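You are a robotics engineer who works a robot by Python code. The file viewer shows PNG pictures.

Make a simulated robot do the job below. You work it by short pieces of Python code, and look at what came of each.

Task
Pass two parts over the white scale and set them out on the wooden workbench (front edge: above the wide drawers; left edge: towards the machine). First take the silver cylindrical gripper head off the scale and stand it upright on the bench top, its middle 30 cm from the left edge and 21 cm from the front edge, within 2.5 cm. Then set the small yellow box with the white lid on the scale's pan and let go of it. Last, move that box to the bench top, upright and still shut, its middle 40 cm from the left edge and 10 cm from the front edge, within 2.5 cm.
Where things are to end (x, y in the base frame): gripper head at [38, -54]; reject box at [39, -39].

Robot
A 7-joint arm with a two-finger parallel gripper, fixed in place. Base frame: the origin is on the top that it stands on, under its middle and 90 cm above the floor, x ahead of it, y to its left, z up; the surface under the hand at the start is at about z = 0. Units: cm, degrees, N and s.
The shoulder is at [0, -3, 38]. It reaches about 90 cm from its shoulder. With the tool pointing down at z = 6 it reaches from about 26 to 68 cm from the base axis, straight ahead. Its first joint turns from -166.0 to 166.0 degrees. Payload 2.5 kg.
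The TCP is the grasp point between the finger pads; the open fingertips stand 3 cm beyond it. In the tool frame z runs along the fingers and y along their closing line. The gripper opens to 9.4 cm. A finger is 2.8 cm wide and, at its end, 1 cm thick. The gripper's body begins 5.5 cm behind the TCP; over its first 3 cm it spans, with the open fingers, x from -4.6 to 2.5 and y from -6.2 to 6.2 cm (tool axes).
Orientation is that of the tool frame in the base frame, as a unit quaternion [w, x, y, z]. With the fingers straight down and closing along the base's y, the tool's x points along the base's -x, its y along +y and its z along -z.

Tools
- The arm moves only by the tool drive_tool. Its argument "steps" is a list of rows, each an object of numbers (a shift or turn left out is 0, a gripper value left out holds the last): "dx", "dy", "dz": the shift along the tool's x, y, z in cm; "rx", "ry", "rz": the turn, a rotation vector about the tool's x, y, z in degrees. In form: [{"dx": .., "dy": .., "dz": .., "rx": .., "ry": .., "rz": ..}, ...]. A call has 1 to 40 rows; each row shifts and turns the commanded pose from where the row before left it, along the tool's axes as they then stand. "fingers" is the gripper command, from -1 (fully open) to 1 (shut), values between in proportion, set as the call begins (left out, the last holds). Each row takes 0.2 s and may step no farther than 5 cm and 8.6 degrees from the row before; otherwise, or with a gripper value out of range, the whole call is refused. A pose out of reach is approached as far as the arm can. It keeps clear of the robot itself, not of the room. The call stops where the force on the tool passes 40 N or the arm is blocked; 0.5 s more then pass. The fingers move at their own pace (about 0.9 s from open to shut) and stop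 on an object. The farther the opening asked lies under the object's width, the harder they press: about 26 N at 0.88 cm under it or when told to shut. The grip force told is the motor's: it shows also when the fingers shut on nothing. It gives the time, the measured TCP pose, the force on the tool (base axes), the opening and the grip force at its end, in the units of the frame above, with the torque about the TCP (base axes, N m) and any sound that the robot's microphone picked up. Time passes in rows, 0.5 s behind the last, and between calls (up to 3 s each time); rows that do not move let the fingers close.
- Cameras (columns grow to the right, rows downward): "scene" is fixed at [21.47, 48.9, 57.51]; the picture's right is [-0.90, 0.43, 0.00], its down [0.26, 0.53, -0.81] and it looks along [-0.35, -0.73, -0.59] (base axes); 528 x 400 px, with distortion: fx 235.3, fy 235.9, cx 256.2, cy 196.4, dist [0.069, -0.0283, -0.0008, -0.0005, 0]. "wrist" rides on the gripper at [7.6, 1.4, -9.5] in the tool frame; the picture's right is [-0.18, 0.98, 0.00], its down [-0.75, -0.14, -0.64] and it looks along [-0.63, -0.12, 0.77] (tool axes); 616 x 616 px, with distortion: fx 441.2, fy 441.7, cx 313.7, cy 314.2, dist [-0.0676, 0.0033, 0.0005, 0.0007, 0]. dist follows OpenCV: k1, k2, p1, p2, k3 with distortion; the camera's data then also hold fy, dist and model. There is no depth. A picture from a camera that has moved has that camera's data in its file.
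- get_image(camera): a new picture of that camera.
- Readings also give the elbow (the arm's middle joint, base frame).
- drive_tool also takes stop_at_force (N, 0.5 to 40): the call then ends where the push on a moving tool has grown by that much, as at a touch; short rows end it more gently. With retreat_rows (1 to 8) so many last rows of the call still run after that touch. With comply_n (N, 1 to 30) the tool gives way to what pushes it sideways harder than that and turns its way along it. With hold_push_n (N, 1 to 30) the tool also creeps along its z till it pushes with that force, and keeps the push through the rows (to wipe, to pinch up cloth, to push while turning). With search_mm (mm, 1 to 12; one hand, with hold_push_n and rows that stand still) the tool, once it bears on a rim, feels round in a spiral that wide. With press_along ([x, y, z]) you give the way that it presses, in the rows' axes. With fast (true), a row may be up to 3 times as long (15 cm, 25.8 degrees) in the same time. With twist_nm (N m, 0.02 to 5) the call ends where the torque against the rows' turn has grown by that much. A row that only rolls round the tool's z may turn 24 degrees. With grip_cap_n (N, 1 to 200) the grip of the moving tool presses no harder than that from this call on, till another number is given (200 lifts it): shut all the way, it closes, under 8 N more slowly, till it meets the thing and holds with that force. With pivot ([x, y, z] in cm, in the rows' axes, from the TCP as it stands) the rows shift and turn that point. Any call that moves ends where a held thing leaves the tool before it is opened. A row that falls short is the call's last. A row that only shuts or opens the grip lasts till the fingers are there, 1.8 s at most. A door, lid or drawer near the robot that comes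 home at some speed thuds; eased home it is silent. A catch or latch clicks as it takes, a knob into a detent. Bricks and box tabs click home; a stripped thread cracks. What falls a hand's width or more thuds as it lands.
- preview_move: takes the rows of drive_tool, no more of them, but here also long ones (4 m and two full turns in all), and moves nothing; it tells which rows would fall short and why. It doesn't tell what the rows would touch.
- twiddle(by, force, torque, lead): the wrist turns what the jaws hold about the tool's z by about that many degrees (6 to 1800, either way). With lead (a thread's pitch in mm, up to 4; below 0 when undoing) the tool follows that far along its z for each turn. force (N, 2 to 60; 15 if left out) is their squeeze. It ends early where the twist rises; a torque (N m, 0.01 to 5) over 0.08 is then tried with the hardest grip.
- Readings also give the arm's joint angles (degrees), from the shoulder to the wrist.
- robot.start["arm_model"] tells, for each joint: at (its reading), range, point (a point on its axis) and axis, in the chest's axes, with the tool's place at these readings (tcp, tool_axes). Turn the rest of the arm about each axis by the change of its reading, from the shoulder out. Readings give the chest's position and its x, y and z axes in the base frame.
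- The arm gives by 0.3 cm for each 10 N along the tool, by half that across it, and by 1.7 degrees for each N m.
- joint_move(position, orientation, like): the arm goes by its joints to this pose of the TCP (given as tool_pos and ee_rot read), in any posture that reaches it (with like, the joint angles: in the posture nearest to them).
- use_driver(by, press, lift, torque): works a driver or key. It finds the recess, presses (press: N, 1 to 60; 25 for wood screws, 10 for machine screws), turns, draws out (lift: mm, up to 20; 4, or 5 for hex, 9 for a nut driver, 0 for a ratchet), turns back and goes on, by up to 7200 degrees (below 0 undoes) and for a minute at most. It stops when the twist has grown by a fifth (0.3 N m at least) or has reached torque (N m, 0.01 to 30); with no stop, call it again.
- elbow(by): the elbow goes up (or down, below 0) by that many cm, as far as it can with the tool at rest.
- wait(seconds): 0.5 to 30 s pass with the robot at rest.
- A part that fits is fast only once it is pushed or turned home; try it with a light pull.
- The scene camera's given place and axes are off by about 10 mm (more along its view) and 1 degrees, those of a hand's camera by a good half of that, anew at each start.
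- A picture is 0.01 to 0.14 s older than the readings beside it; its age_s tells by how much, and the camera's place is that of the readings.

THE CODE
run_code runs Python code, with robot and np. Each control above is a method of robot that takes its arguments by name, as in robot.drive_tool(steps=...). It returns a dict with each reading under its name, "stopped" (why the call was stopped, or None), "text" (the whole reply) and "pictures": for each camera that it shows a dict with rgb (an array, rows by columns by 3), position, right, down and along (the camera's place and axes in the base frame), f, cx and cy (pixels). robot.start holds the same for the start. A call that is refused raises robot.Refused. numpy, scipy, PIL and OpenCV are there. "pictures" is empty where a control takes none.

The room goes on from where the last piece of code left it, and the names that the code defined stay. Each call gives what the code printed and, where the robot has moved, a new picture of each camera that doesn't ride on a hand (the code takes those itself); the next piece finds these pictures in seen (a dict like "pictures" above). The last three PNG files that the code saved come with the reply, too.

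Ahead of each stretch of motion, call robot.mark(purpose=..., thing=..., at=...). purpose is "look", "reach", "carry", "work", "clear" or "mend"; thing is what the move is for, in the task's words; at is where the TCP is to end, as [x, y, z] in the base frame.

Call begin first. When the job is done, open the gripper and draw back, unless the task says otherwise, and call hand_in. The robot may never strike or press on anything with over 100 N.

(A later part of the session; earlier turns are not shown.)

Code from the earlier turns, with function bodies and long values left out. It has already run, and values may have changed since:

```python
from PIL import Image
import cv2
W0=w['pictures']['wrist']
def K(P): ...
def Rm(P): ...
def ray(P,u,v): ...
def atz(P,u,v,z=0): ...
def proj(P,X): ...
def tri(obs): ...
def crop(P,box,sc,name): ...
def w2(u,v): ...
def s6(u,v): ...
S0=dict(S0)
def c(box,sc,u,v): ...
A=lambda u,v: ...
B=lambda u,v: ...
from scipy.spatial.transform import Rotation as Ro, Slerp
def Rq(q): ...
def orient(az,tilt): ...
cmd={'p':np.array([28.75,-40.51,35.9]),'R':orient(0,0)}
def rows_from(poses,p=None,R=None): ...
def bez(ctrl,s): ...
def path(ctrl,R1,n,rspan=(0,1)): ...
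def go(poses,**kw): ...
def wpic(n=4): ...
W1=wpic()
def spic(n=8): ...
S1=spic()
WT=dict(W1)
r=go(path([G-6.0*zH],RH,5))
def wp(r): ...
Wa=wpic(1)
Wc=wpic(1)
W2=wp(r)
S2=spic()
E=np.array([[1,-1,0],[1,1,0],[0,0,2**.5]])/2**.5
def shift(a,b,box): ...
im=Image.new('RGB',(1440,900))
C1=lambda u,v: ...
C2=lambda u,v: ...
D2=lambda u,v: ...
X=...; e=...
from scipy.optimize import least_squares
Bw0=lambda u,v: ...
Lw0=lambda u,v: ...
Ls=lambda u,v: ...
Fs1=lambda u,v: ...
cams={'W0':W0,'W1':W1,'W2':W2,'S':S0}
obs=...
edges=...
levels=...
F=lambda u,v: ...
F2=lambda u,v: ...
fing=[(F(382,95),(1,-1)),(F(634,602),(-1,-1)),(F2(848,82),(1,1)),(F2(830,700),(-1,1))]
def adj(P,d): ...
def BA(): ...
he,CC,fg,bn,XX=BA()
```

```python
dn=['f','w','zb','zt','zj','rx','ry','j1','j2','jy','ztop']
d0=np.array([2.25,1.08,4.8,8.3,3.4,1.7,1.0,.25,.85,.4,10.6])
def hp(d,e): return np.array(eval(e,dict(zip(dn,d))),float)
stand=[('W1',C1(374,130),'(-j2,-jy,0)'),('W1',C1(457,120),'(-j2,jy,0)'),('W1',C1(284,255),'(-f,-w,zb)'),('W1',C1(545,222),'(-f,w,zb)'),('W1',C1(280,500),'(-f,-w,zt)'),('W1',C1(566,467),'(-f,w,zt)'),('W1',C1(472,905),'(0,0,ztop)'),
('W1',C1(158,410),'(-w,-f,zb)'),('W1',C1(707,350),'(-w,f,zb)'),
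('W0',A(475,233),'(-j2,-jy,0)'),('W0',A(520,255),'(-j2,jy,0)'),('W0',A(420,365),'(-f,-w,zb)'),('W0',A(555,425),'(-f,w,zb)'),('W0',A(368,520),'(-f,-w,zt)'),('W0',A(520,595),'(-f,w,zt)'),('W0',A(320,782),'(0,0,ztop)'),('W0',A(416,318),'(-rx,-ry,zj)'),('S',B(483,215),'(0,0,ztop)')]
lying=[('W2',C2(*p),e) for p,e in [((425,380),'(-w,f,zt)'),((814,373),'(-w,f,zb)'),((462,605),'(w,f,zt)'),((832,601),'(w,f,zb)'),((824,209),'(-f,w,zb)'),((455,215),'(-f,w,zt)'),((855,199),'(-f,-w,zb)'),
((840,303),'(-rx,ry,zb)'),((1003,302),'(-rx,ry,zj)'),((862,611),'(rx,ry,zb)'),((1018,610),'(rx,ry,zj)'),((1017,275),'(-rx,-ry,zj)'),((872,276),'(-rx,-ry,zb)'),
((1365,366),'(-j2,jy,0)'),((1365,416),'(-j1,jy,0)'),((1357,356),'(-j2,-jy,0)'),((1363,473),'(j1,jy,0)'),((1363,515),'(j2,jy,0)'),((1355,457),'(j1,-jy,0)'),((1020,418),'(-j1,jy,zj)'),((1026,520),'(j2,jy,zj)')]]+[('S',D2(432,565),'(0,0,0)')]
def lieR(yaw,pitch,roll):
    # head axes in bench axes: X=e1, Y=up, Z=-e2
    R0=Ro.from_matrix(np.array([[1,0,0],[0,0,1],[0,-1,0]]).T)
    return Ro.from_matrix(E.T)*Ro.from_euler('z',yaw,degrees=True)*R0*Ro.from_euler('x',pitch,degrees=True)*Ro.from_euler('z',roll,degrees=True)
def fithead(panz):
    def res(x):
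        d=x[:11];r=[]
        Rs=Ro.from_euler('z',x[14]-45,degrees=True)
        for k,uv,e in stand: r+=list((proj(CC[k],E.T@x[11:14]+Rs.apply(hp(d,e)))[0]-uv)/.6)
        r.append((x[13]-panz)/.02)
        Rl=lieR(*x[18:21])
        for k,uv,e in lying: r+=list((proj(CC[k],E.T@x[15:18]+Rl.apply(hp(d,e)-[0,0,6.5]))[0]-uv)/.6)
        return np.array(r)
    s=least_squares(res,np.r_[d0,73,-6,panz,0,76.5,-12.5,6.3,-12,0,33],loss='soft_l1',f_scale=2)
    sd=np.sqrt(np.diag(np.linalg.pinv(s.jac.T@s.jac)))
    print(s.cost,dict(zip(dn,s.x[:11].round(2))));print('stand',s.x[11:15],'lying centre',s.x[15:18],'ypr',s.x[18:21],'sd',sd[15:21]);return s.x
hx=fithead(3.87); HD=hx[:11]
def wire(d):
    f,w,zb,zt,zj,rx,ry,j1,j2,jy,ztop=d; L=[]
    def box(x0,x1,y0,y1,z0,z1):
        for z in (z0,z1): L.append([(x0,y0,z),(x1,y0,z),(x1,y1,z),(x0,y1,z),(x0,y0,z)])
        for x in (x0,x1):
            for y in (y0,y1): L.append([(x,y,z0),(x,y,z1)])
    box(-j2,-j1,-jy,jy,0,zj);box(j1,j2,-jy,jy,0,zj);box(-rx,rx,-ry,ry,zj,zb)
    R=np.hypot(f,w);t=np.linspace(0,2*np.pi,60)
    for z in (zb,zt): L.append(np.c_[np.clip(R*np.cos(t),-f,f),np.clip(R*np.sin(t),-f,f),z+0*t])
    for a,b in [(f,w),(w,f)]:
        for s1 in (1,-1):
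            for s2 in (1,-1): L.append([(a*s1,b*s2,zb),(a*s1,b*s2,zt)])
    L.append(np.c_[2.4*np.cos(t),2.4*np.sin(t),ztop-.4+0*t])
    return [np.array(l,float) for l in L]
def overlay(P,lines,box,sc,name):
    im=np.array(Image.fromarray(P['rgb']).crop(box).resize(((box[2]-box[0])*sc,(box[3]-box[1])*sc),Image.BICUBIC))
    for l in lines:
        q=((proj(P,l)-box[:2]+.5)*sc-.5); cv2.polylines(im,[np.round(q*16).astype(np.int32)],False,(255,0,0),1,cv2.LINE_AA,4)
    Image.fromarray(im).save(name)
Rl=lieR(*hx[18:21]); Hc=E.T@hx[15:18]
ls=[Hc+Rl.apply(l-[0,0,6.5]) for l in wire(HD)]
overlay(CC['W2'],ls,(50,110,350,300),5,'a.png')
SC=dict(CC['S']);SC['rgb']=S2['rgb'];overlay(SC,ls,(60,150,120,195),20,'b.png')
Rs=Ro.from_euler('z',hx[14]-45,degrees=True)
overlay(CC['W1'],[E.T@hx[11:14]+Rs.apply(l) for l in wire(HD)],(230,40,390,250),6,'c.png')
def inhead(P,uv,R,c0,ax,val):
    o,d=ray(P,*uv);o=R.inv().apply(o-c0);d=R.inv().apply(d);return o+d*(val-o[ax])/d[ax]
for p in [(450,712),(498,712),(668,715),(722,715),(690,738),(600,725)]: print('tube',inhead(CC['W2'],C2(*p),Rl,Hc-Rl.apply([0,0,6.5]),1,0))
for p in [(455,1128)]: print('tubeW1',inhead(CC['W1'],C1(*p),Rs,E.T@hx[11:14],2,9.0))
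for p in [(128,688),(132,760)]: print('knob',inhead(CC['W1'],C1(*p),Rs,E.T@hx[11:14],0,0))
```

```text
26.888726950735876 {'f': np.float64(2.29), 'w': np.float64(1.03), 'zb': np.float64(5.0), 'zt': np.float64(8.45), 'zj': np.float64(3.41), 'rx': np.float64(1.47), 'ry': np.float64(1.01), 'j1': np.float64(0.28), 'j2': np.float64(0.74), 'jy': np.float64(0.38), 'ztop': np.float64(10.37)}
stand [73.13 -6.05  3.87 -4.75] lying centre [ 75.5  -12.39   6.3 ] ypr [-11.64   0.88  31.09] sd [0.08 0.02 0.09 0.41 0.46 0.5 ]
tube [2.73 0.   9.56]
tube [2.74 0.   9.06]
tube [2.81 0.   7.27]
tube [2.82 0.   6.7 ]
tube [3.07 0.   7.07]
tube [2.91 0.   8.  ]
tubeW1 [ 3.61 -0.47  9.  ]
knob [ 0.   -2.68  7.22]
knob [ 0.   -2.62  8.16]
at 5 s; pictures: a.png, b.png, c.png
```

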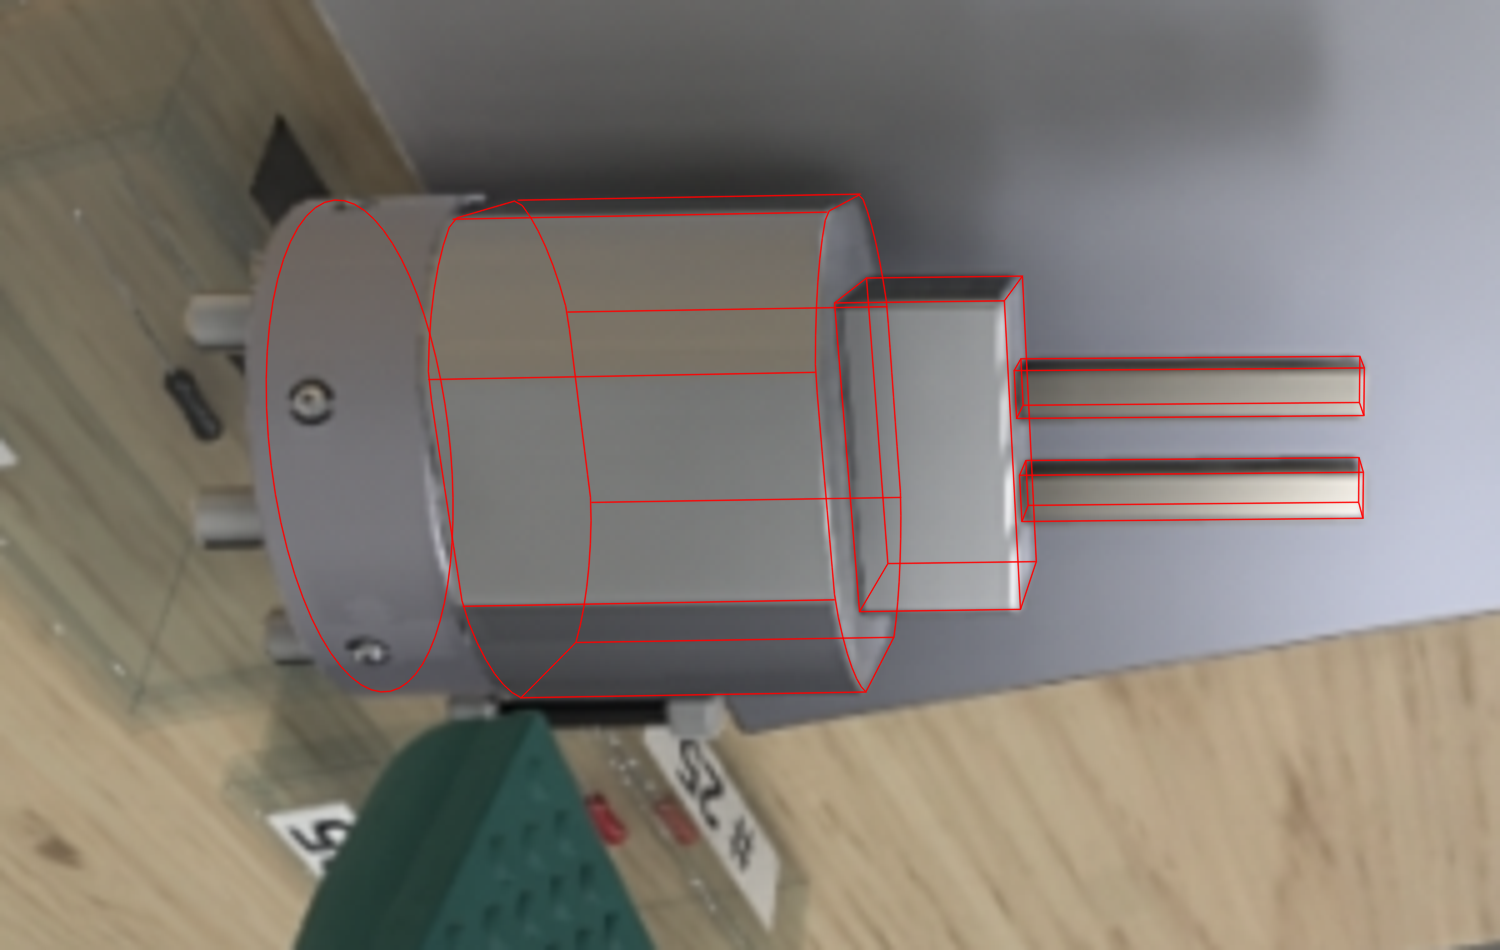

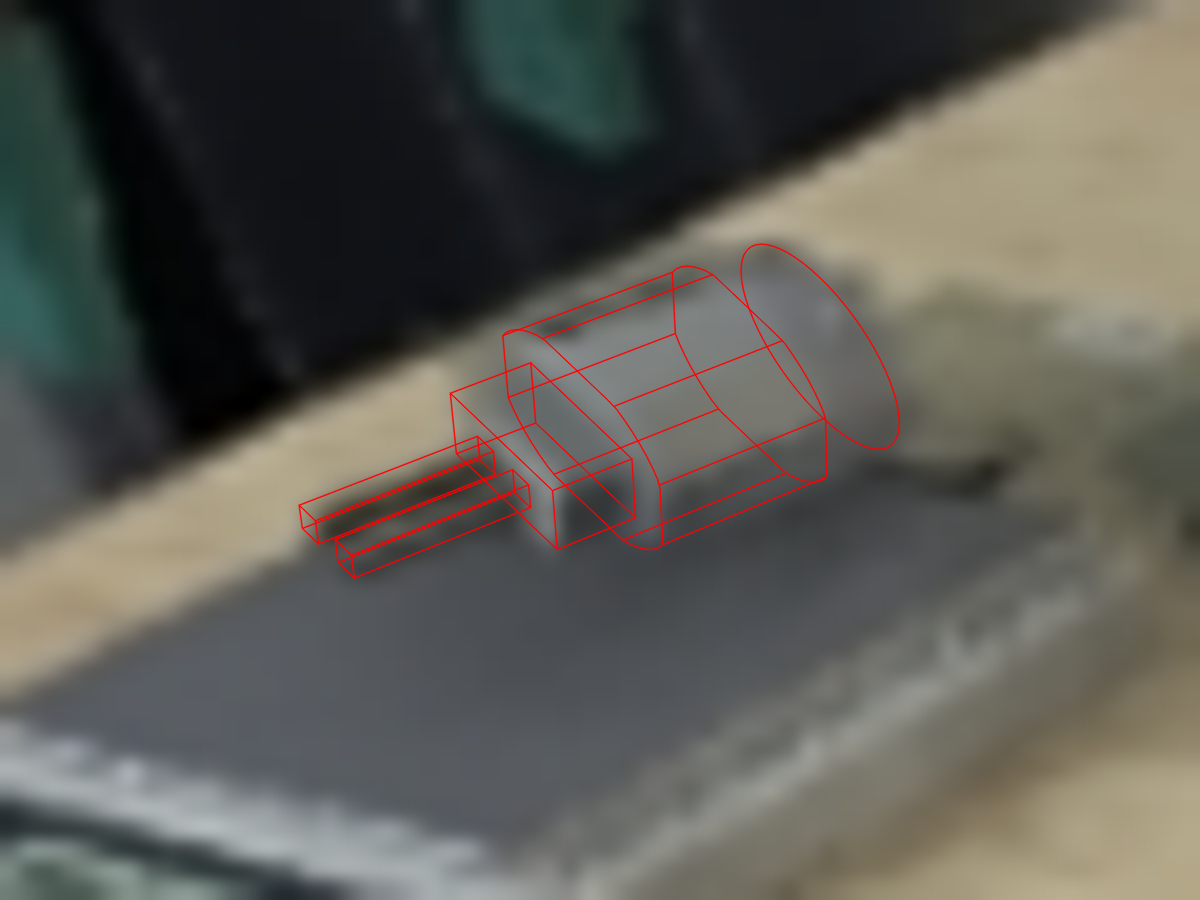

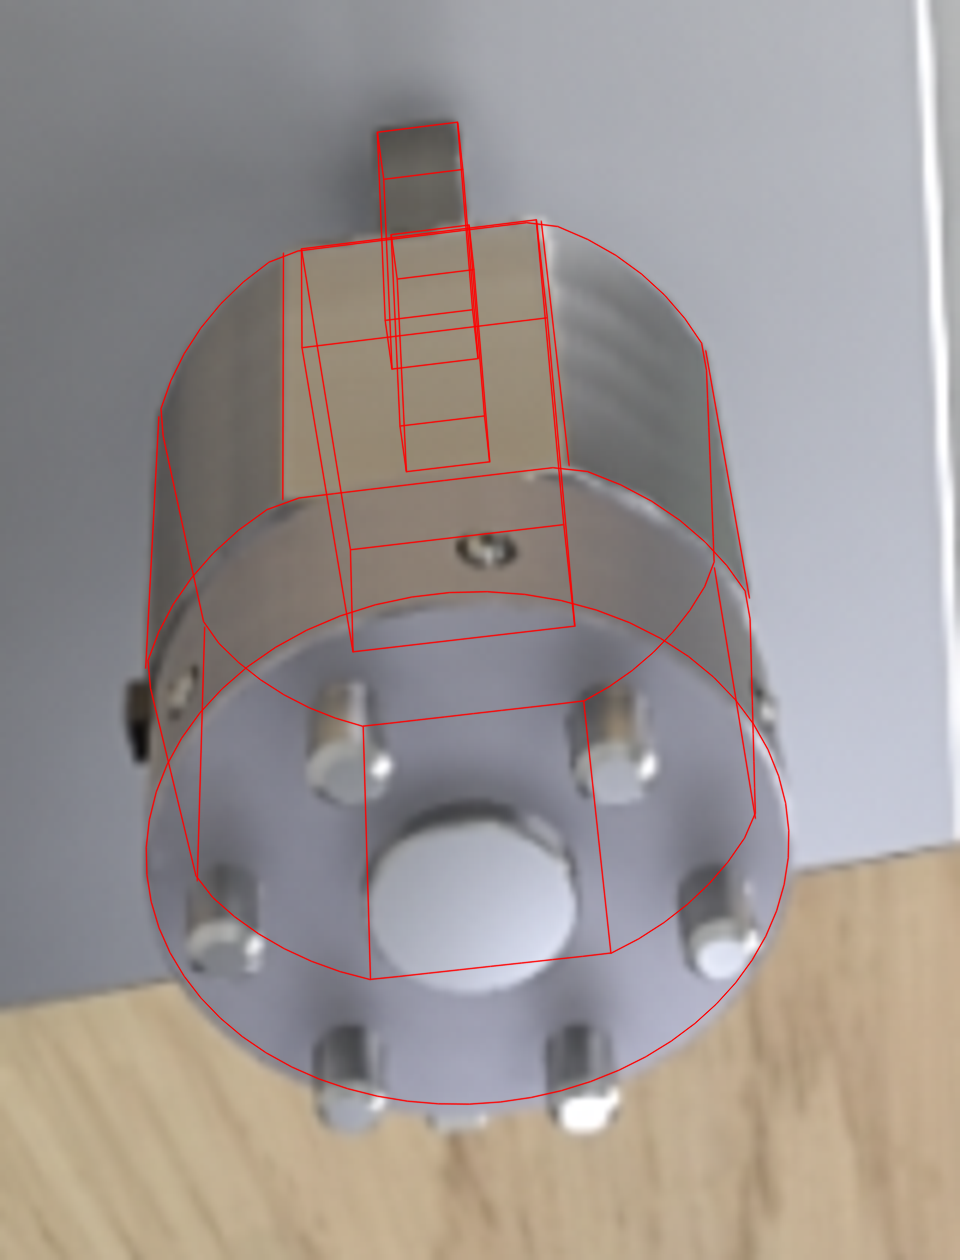

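```python
def grasp_pose(c0,yaw,rho,phi,Zg=7.4,dc=0.9,off=0.3,tip=2.85):
    Rg=lieR(yaw,0,rho)          # X closing (far +), Y towards palm, Z to flange
    X,Y,Z=Rg.as_matrix().T; p=np.radians(phi)
    zt=-np.cos(p)*Y-np.sin(p)*Z; xt=np.cos(p)*Z-np.sin(p)*Y; yt=np.cross(zt,xt)
    tipc=c0+(Zg-6.5)*Z+off*X-dc*Y-dc*np.tan(p)*Z
    return tipc-tip*zt,Ro.from_matrix(np.array([xt,yt,zt]).T),Rg
def place_R(psi,phi):
    a=np.radians(psi-45);p=np.radians(phi);h=np.array([np.cos(a),np.sin(a),0]);u=np.array([0,0,1.])
    zt=np.cos(p)*h-np.sin(p)*u;xt=np.cos(p)*u+np.sin(p)*h
    return Ro.from_matrix(np.array([xt,np.cross(zt,xt),zt]).T)
am=robot.start['arm_model']
def fk(q):
    R=Ro.identity();t=np.zeros(3);pts=[]
    for i in range(7):
        p=np.array(am['point'][i]);Ri=Ro.from_rotvec(np.array(am['axis'][i])*np.radians(q[i]-am['at'][i]))
        pts.append(R.apply(p)+t+[0,0,38]); t=R.apply(p-Ri.apply(p))+t;R=R*Ri
    return R.apply(am['tcp'])+t+[0,0,38],R*Ro.from_matrix(np.array(am['tool_axes']).T),pts
def track(q,poses):
    q=np.array(q,float);out=[];lo,hi=np.array(am['range']).T
    for p,R in poses:
        q0=q.copy()
        def f(x):
            a,b,_=fk(x);return np.r_[a-p,(b*R.inv()).as_rotvec()*30,(x-q0)*0.02]
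        s=least_squares(f,np.clip(q,lo+.01,hi-.01),bounds=(lo,hi));q=s.x;out.append(np.r_[q,np.linalg.norm(s.fun[:6])])
    return np.array(out)
TH=E.T@np.array([64.3,-11.0,0])
save=dict(cmd)
for rho,phi,psi in [(16,12,20),(18,12,20),(20,15,20),(18,12,10),(18,12,0),(18,12,-15)]:
    cmd.update(save)
    Gp,GR,Rg=grasp_pose(Hc,-11.64,rho,phi); Y=Rg.apply([0,1,0])
    ps=path([Gp+9*Y,Gp+6*Y],GR,16); cmd['p'],cmd['R']=ps[-1]
    p2=path([Gp],GR,3); cmd['p'],cmd['R']=p2[-1]
    PR=place_R(psi,phi); foot=GR.inv().apply(Hc-6.5*Rg.apply([0,0,1])-Gp); Pp=TH-PR.apply(foot)
    p3=path([Gp+10*Y,Pp+[0,0,18],Pp+[0,0,1]],PR,20,(0.1,0.85))
    cmd.update(save)
    print(rho,phi,psi,'grasp',E@Gp,'place',E@Pp,robot.preview_move(steps=rows_from(ps+p2+p3))['text'])
    tr=track(r['joint angles'],ps+p2+p3); print(tr[[15,18,24,28,32,38]].round(1))
cmd.update(save)
```

```text
16 12 20 grasp [ 75.01 -13.62   8.2 ] place [ 62.42 -11.36   7.8 ] every row is in reach
[[  62.9   73.9   15.8   44.6   -2.9   46.9  -93.8    0. ]
 [  60.7   87.    15.8   26.1   -3.    52.   -95.4    0.1]
 [  63.1   67.5   14.6   62.3   -9.8   25.6 -102.9    0. ]
 [  56.4   52.3   -0.1   98.3  -21.9  -24.2 -123.1    0. ]
 [  55.    64.2  -11.1  105.8  -33.3  -70.6 -157.     0. ]
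 [  55.8   74.9  -12.7   98.   -36.3  -79.  -165.4    0. ]]
18 12 20 grasp [ 74.95 -13.6    8.19] place [ 62.42 -11.36   7.8 ] every row is in reach
[[  64.    72.    17.    49.6   -4.3   42.   -93.6    0. ]
 [  61.9   84.1   17.1   33.3   -4.4   46.1  -95.3    0. ]
 [  63.9   66.8   15.4   64.9  -11.4   22.2 -102.1    0. ]
 [  56.2   52.5   -0.6   98.9  -22.3  -26.1 -122.7    0. ]
 [  54.7   64.4  -11.6  105.7  -33.2  -71.1 -156.6    0. ]
 [  55.5   75.   -13.2   98.   -36.1  -79.3 -165.1    0. ]]
20 15 20 grasp [ 74.88 -13.68   8.15] place [ 62.46 -11.35   7.9 ] every row is in reach
[[  67.3   71.5   21.3   53.4   -4.8   38.2  -96.2    0. ]
 [  64.7   83.1   21.4   37.5   -5.1   42.2  -98.2    0. ]
 [  67.5   67.5   20.3   66.   -11.9   20.8 -105.4    0. ]
 [  62.7   52.8    7.    98.   -25.   -22.8 -125.9    0. ]
 [  60.4   62.3   -4.6  105.8  -36.8  -64.2 -160.4    0. ]
 [  60.6   72.5   -6.6   98.9  -40.2  -72.1 -169.2    0. ]]
18 12 10 grasp [ 74.95 -13.6    8.19] place [ 62.39 -11.03   7.8 ] every row is in reach
[[  64.    72.    17.    49.6   -4.3   42.   -93.6    0. ]
 [  61.9   84.1   17.1   33.3   -4.4   46.1  -95.3    0. ]
 [  62.5   66.8   13.7   64.1  -11.3   23.5 -100.     0. ]
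 [  46.2   52.6  -11.3   98.8  -16.7  -23.9 -116.9    0. ]
 [  40.1   66.3  -23.9  109.1  -16.3  -72.8 -148.4    0. ]
 [  41.2   77.5  -24.6  102.4  -15.7  -82.5 -156.1    0. ]]
18 12 0 grasp [ 74.95 -13.6    8.19] place [ 62.41 -10.7    7.8 ] every row is in reach
[[  64.    72.    17.    49.6   -4.3   42.   -93.6    0. ]
 [  61.9   84.1   17.1   33.3   -4.4   46.1  -95.3    0. ]
 [  61.2   66.8   12.1   63.2  -11.3   25.   -97.9    0. ]
 [  37.1   54.   -21.    97.9  -13.4  -19.9 -109.5    0. ]
 [  25.2   71.1  -36.2  110.8   -1.   -68.4 -136.9    0. ]
 [  26.3   82.6  -35.6  104.8    3.8  -78.3 -143.5    0. ]]
18 12 -15 grasp [ 74.95 -13.6    8.19] place [ 62.55 -10.22   7.8 ] every row is in reach
[[  64.    72.    17.    49.6   -4.3   42.   -93.6    0. ]
 [  61.9   84.1   17.1   33.3   -4.4   46.1  -95.3    0. ]
 [  59.5   67.1   10.1   61.5  -11.3   27.4  -95.     0. ]
 [  27.1   57.3  -32.    95.1  -13.6  -11.3  -96.     0.1]
 [   4.7   84.5  -54.9  109.9   14.1  -49.4 -114.7    0. ]
 [   3.9   97.2  -54.1  104.8   26.3  -55.3 -120.8    0. ]]
at 5 s; pictures: scene
```

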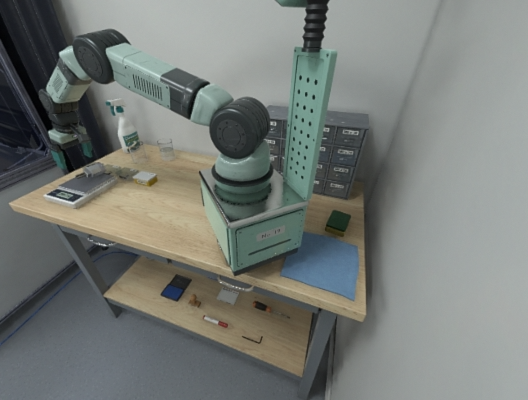

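```python
rho,phi=17.5,12
Gp,GR,Rg=grasp_pose(Hc,-11.64,rho,phi); Y=Rg.apply([0,1,0])
robot.mark(purpose='mend',thing='gripper head',at=Gp.tolist())
fo=lambda w:float(1-2*w/9.4)
ps=path([Gp+9*Y,Gp+5.5*Y],GR,15)
print(max(np.linalg.norm([x['rx'],x['ry'],x['rz']]) for x in rows_from(ps)))
r=go(ps,fingers=fo(7.0))
W3=wp(r); S3=spic()
Image.fromarray(W3['rgb']).resize((1232,1232),Image.LANCZOS).save('w1.png')
pan=np.array([XX[n] for n in ['panBR','panFR','panFL','panBL','panBR']])
overlay(adj(W3,he),ls+[pan],(0,0,616,616),2,'a.png')
crop(S3,(40,110,190,215),9,'b.png')
```

```text
7.934843379874374
clock: 8.1
tool_pos: [42.56, -61.22, 13.51]
ee_rot: [0.141, -0.297, 0.937, -0.116]
force: [-0.2, 0.0, -1.0]
wrist_torque: [0.01, 0.02, -0.02]
gripper_width: 7.0
grasp_force: 0.1
joint angles: [63.6, 73.3, 16.8, 47.4, -4.3, 43.4, -93.4]
elbow: [16.96, -34.67, 44.88]
joints allow a turn about the tool's z of: [290.0, -90.0]
chest position: [0.04, 0.02, 38.06]
chest axes: [[1.0, 0.0, 0.0], [0.0, 1.0, 0.0], [0.0, 0.0, 1.0]]
aim [ 42.48 -61.25  13.44] rot err (base, deg) [-0.12  0.12 -0.07]
cam in tool [ 7.59  1.54 -9.48]
at 8 s; pictures: scene, w1.png, a.png, b.png
```

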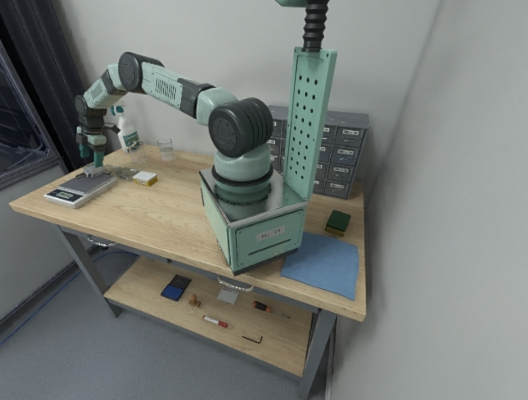

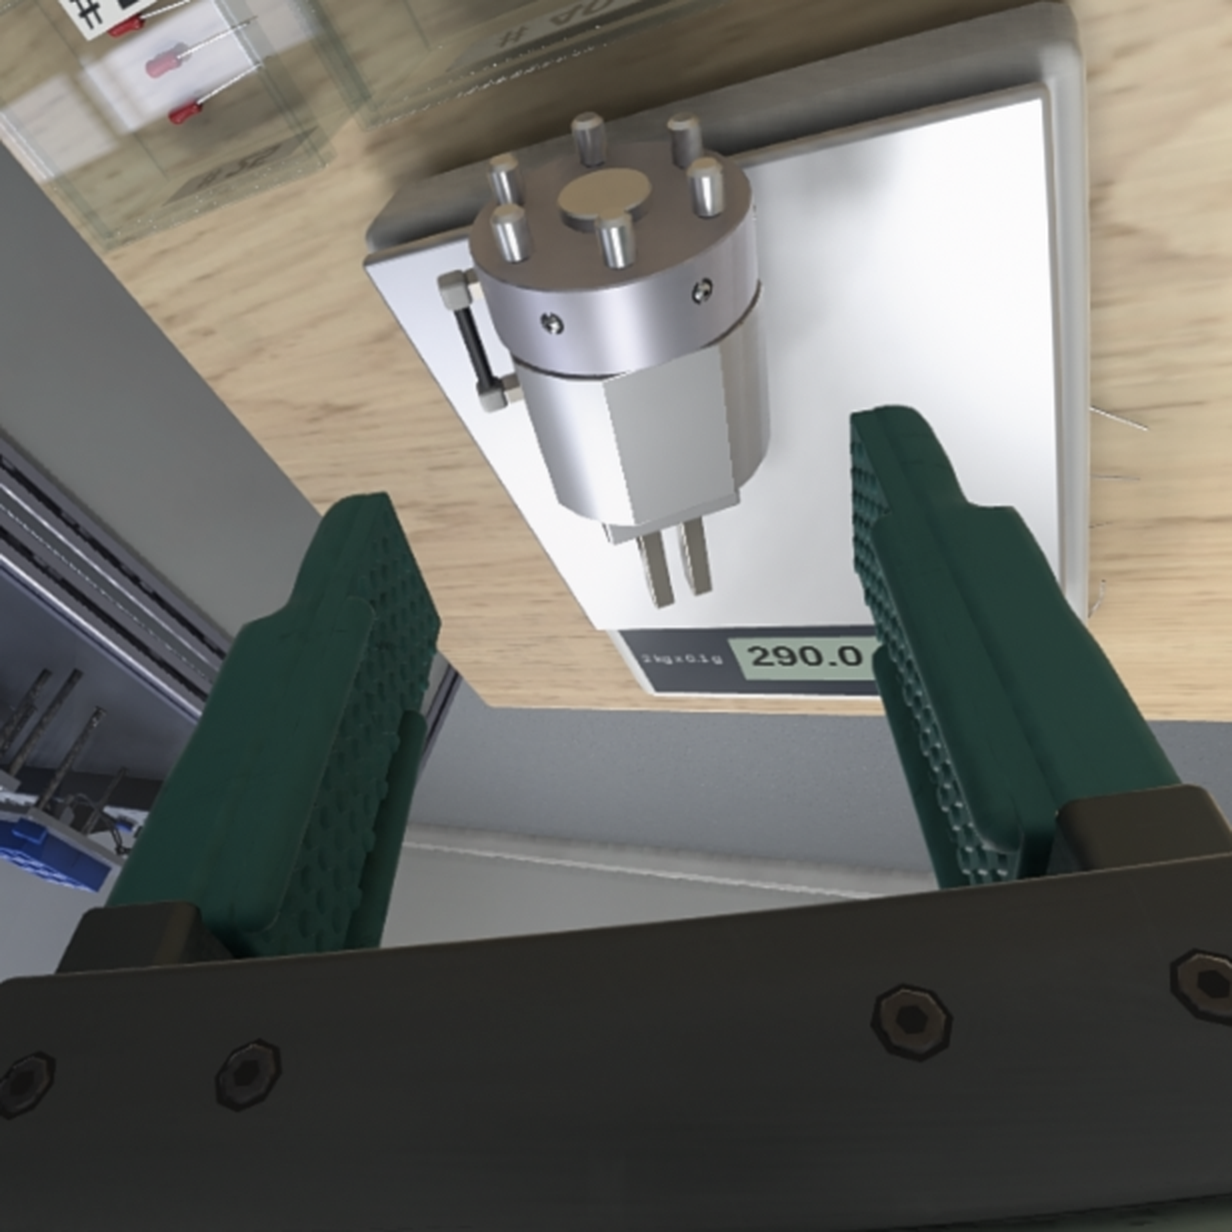

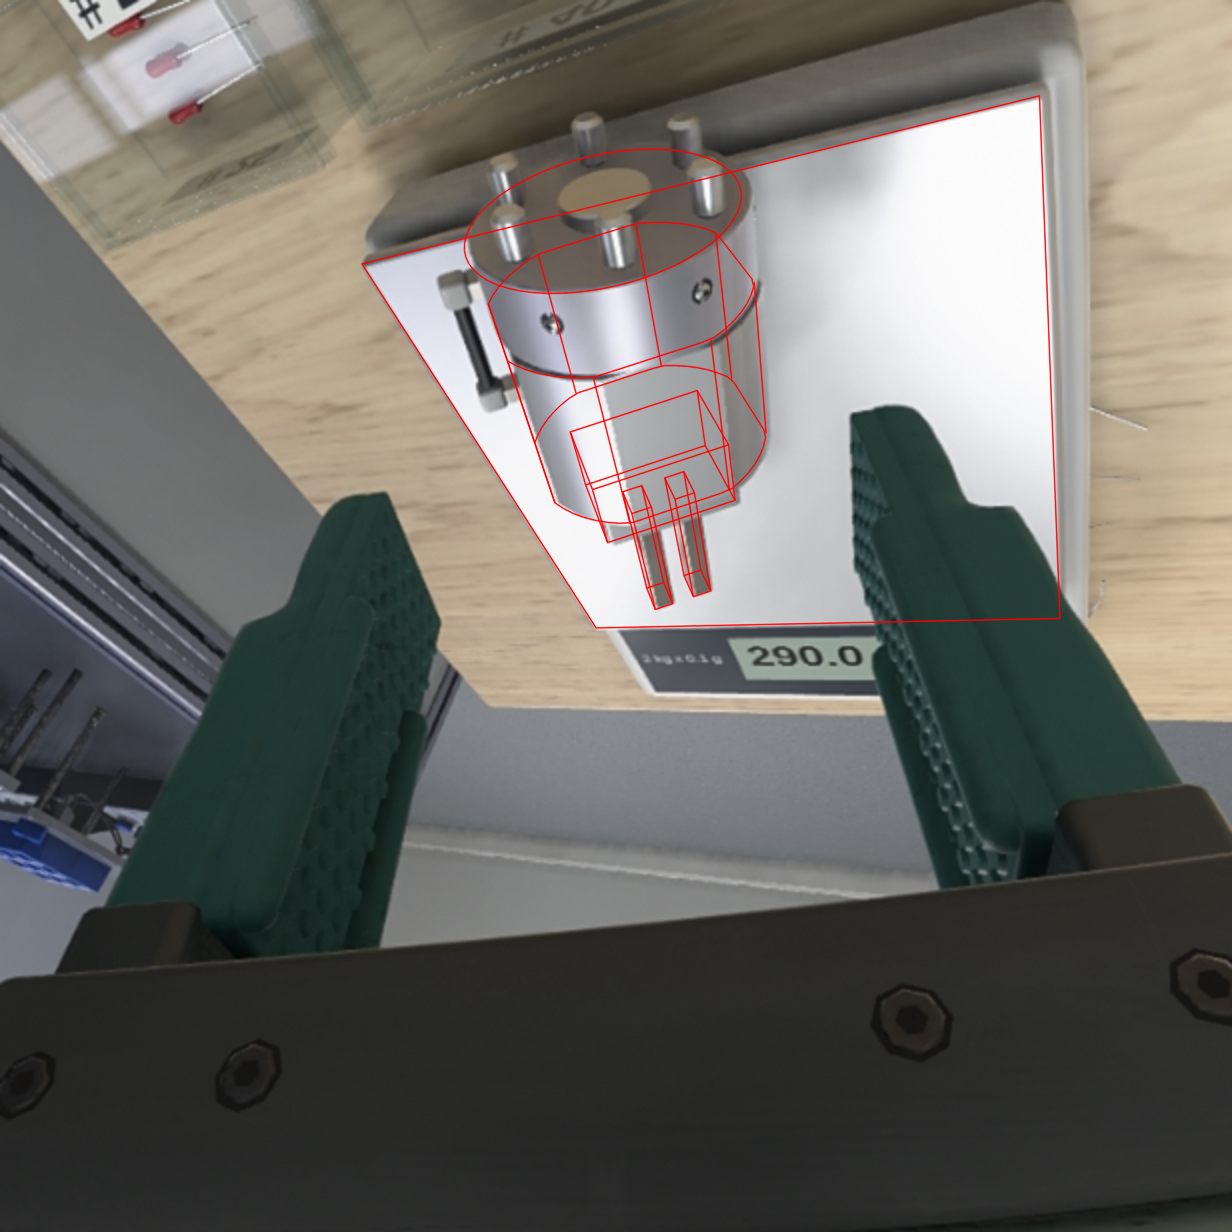

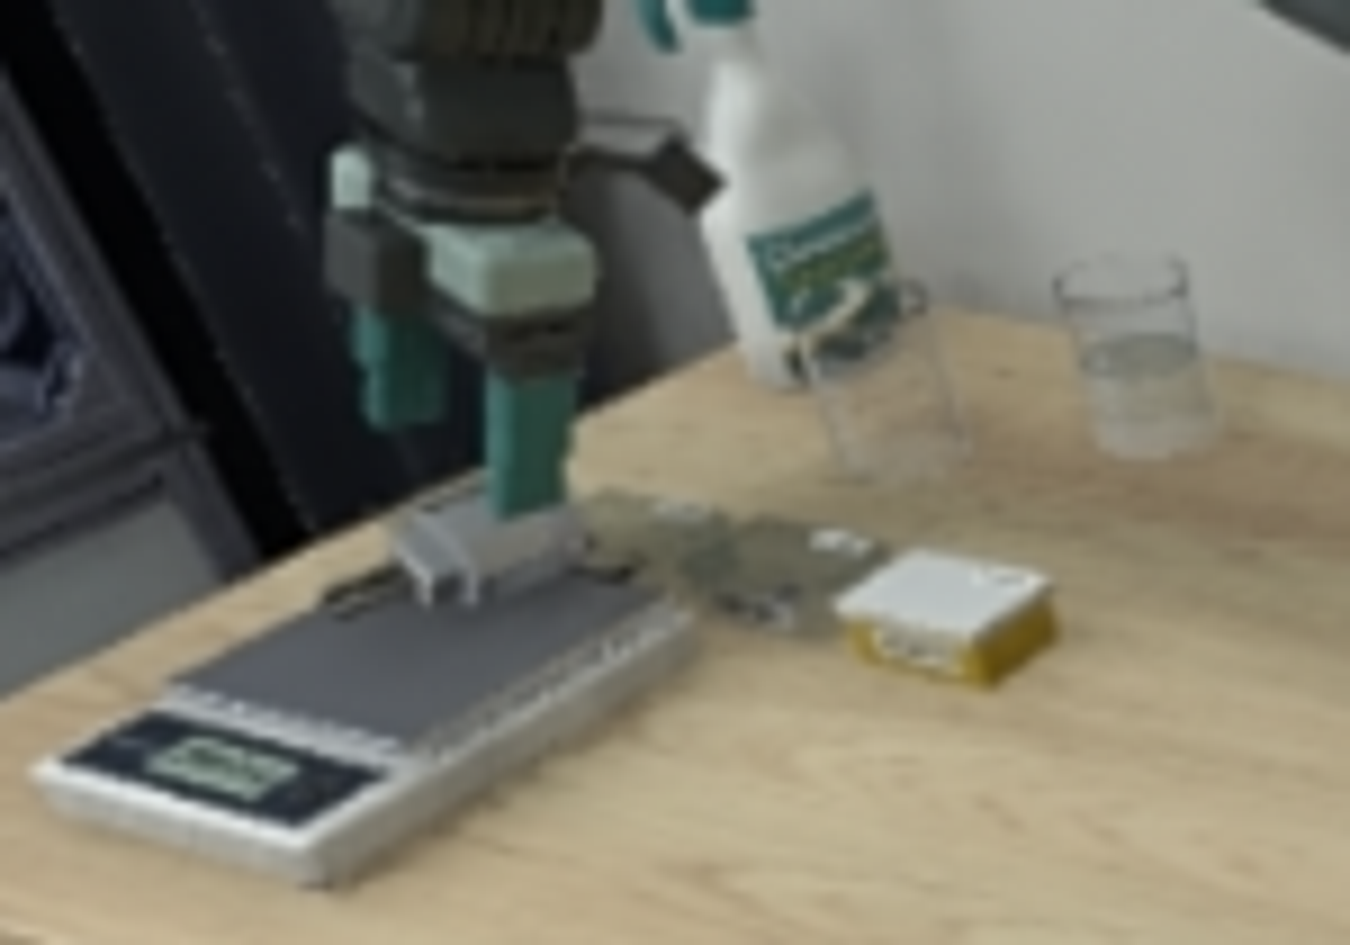

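```python
crop(W3,(205,45,405,315),5,'a.png')
cams['W3']=W3
obs['panBR']['W3']=w2(1043,97);obs['panBL']['W3']=w2(364,266);obs['panFL']['W3']=w2(598,628)
obs['lcd1']['W3']=w2(728,639);obs['lcd2']['W3']=w2(747,679);obs['pn1']['W3']=w2(655,691);obs['corner']['W3']=w2(488,706)
he,CC,fg,bn,XX=BA()
print('he',he,'finger',fg,'bench',bn)
for n in ['panBR','panFR','panBL','panFL','lid1','lid2','lid3','lid4']: print(n,E@XX[n])
for p in [(438,280),(445,308),(478,397),(486,412),(465,275)]: print('tube',inhead(CC['W3'],w2(*p),Rl,Hc-Rl.apply([0,0,6.5]),1,0))
```

```text
cost 22.575154886654957 105
sd he [0.05 0.11 0.13 0.13 0.17 0.14]
he [-0.01 -0.57  0.21  0.76 -0.07 -0.05] finger [1.38 4.75 2.76] bench [-44.86  94.95  10.09]
panBR [ 67.86 -14.89   3.94]
panFR [67.93 -1.22  3.96]
panBL [ 82.01 -15.03   3.97]
panFL [82.07 -1.26  3.95]
lid1 [ 53.   -23.35   3.05]
lid2 [ 52.99 -17.59   3.05]
lid3 [ 61.18 -17.63   3.05]
lid4 [ 61.16 -23.36   3.05]
tube [3.   0.   9.71]
tube [3.05 0.   9.18]
tube [3.06 0.   7.23]
tube [3.02 0.   6.85]
tube [2.53 0.   9.65]
at 8 s; pictures: a.png
```

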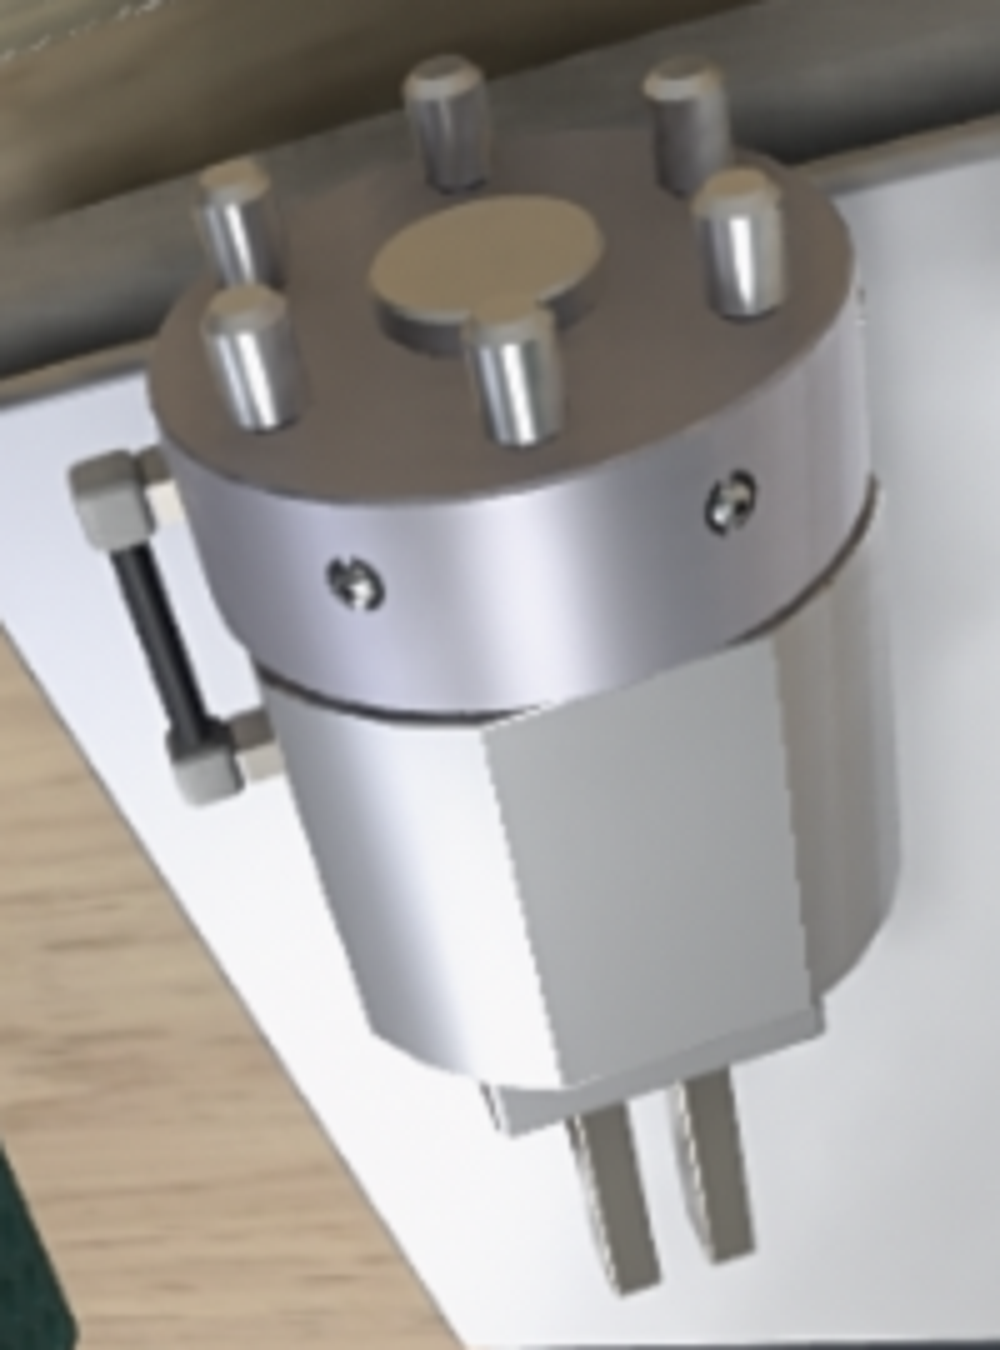

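```python
C3=lambda u,v:c((205,45),5,u,v)
f3=[((487,258),'(0,0,ztop)'),((485,730),'(w,f,zt)'),((775,638),'(-w,f,zt)'),((560,1087),'(w,f,zb)'),((812,1008),'(-w,f,zb)'),((511,1137),'(rx,ry,zj)'),((825,1032),'(-rx,ry,zj)'),
((622,1296),'(j2,jy,0)'),((661,1284),'(j1,jy,0)'),((716,1264),'(-j1,jy,0)'),((755,1251),'(-j2,jy,0)'),((374,1034),'(f,w,zb)')]
lying=[l for l in lying if l[0]!='W3']+[('W3',C3(*p),e) for p,e in f3]
hx=fithead(3.95); HD=hx[:11]; Rl=lieR(*hx[18:21]); Hc=E.T@hx[15:18]
ls=[Hc+Rl.apply(l-[0,0,6.5]) for l in wire(HD)]
overlay(CC['W3'],ls,(205,45,405,315),5,'a.png')
Gp,GR2,Rg=grasp_pose(Hc,hx[18],rho,phi,Zg=7.2,dc=0.95,off=0.2,tip=2.8)
for w in (6.8,6.4,5.0):
    print(w,[ (E@(Gp+GR2.apply([sx*1.4,w/2+t,2.8]))).round(2) for sx in (1,-1) for t in (0,1.0)])
print(GR.inv().apply(Gp-cmd['p']),(GR.inv()*GR2).as_rotvec(degrees=True))
```

```text
36.615433550542804 {'f': np.float64(2.27), 'w': np.float64(1.02), 'zb': np.float64(5.0), 'zt': np.float64(8.42), 'zj': np.float64(3.41), 'rx': np.float64(1.45), 'ry': np.float64(1.05), 'j1': np.float64(0.28), 'j2': np.float64(0.73), 'jy': np.float64(0.38), 'ztop': np.float64(10.36)}
stand [73.07 -6.05  3.95 -4.78] lying centre [ 75.37 -12.38   6.4 ] ypr [-12.41   0.32  31.  ] sd [0.01 0.01 0.01 0.14 0.2  0.3 ]
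6.8 [array([ 72.36, -13.63,   4.26]), array([ 71.43, -13.42,   3.96]), array([ 72.77, -10.92,   4.81]), array([ 71.84, -10.71,   4.51])]
6.4 [array([ 72.54, -13.67,   4.32]), array([ 71.61, -13.46,   4.02]), array([ 72.96, -10.96,   4.87]), array([ 72.03, -10.75,   4.57])]
5.0 [array([ 73.2 , -13.81,   4.53]), array([ 72.26, -13.61,   4.23]), array([ 73.61, -11.1 ,   5.08]), array([ 72.68, -10.9 ,   4.78])]
[0.93 0.2  5.38] [0.15 0.23 0.71]
at 8 s; pictures: a.png
```

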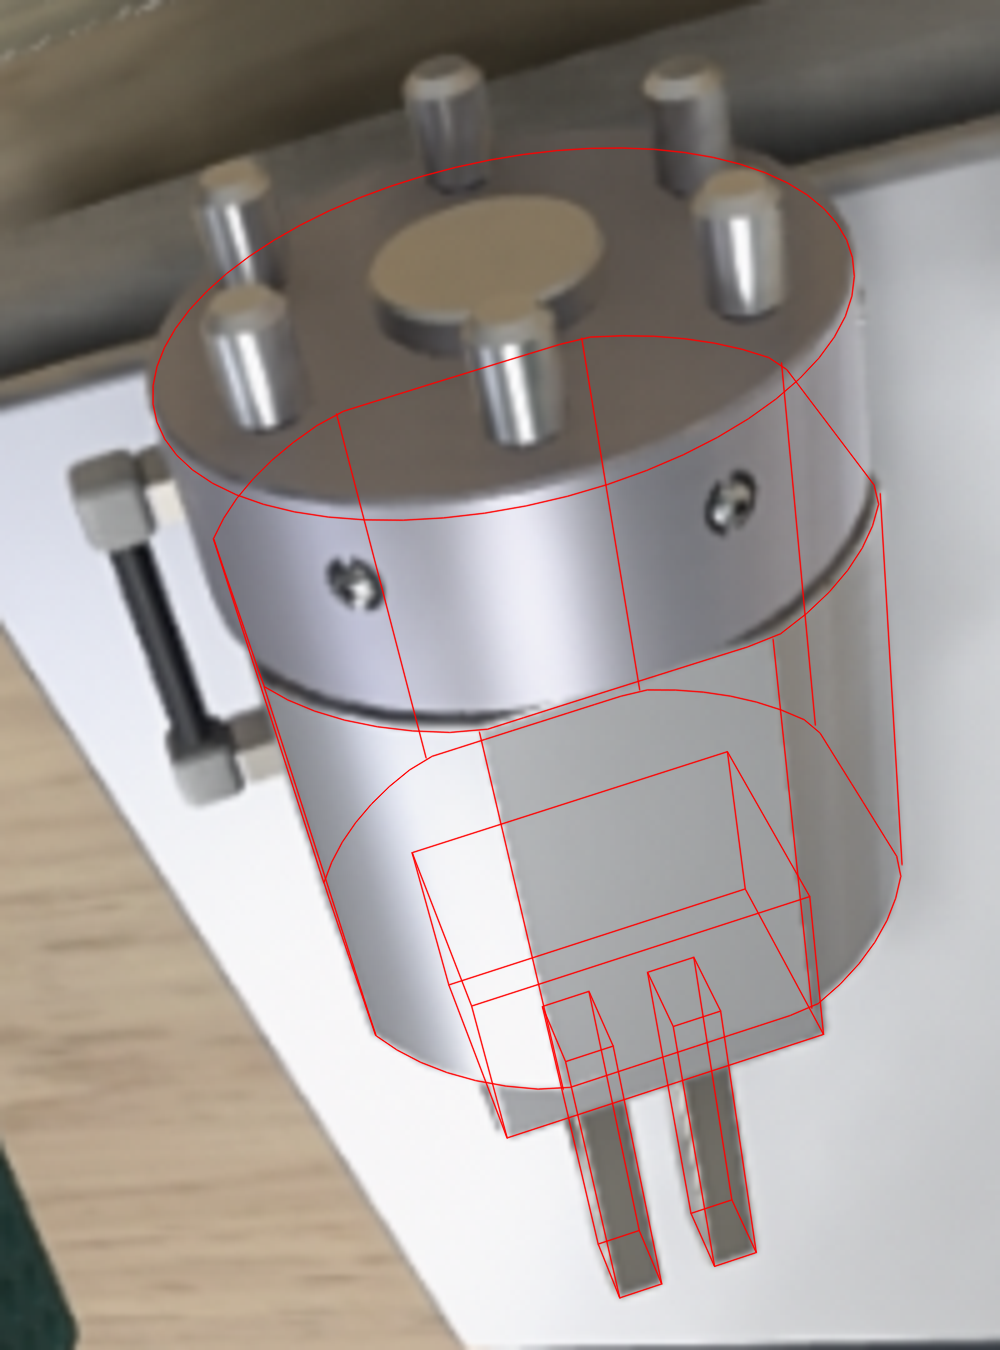

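```python
Gp,GR,Rg=grasp_pose(Hc,hx[18],rho,phi,Zg=7.15,dc=0.88,off=0.25,tip=2.8)
robot.mark(purpose='mend',thing='gripper head',at=Gp.tolist())
r=go(path([Gp+2.5*Y,Gp],GR,8),fingers=fo(6.4),stop_at_force=4)
W4=wp(r)
Image.fromarray(W4['rgb']).resize((1232,1232),Image.LANCZOS).save('w1.png')
overlay(adj(W4,he),ls,(0,0,616,616),2,'a.png')
```

```text
clock: 10.8
tool_pos: [43.55, -62.41, 8.27]
ee_rot: [0.141, -0.292, 0.939, -0.116]
force: [-1.0, -0.1, 0.2]
wrist_torque: [-0.01, -0.04, 0.02]
gripper_width: 6.39
grasp_force: 0.0
joint angles: [61.5, 83.9, 16.6, 33.2, -4.4, 46.8, -94.1]
elbow: [18.53, -34.96, 38.34]
joints allow a turn about the tool's z of: [280.0, -90.0]
chest position: [0.04, 0.02, 38.06]
chest axes: [[1.0, 0.0, 0.0], [0.0, 1.0, 0.0], [0.0, 0.0, 1.0]]
aim [ 43.49 -62.34   8.25] rot err (base, deg) [-0.01  0.09  0.09]
cam in tool [ 7.46  1.52 -9.73]
at 11 s; pictures: scene, w1.png, a.png
```

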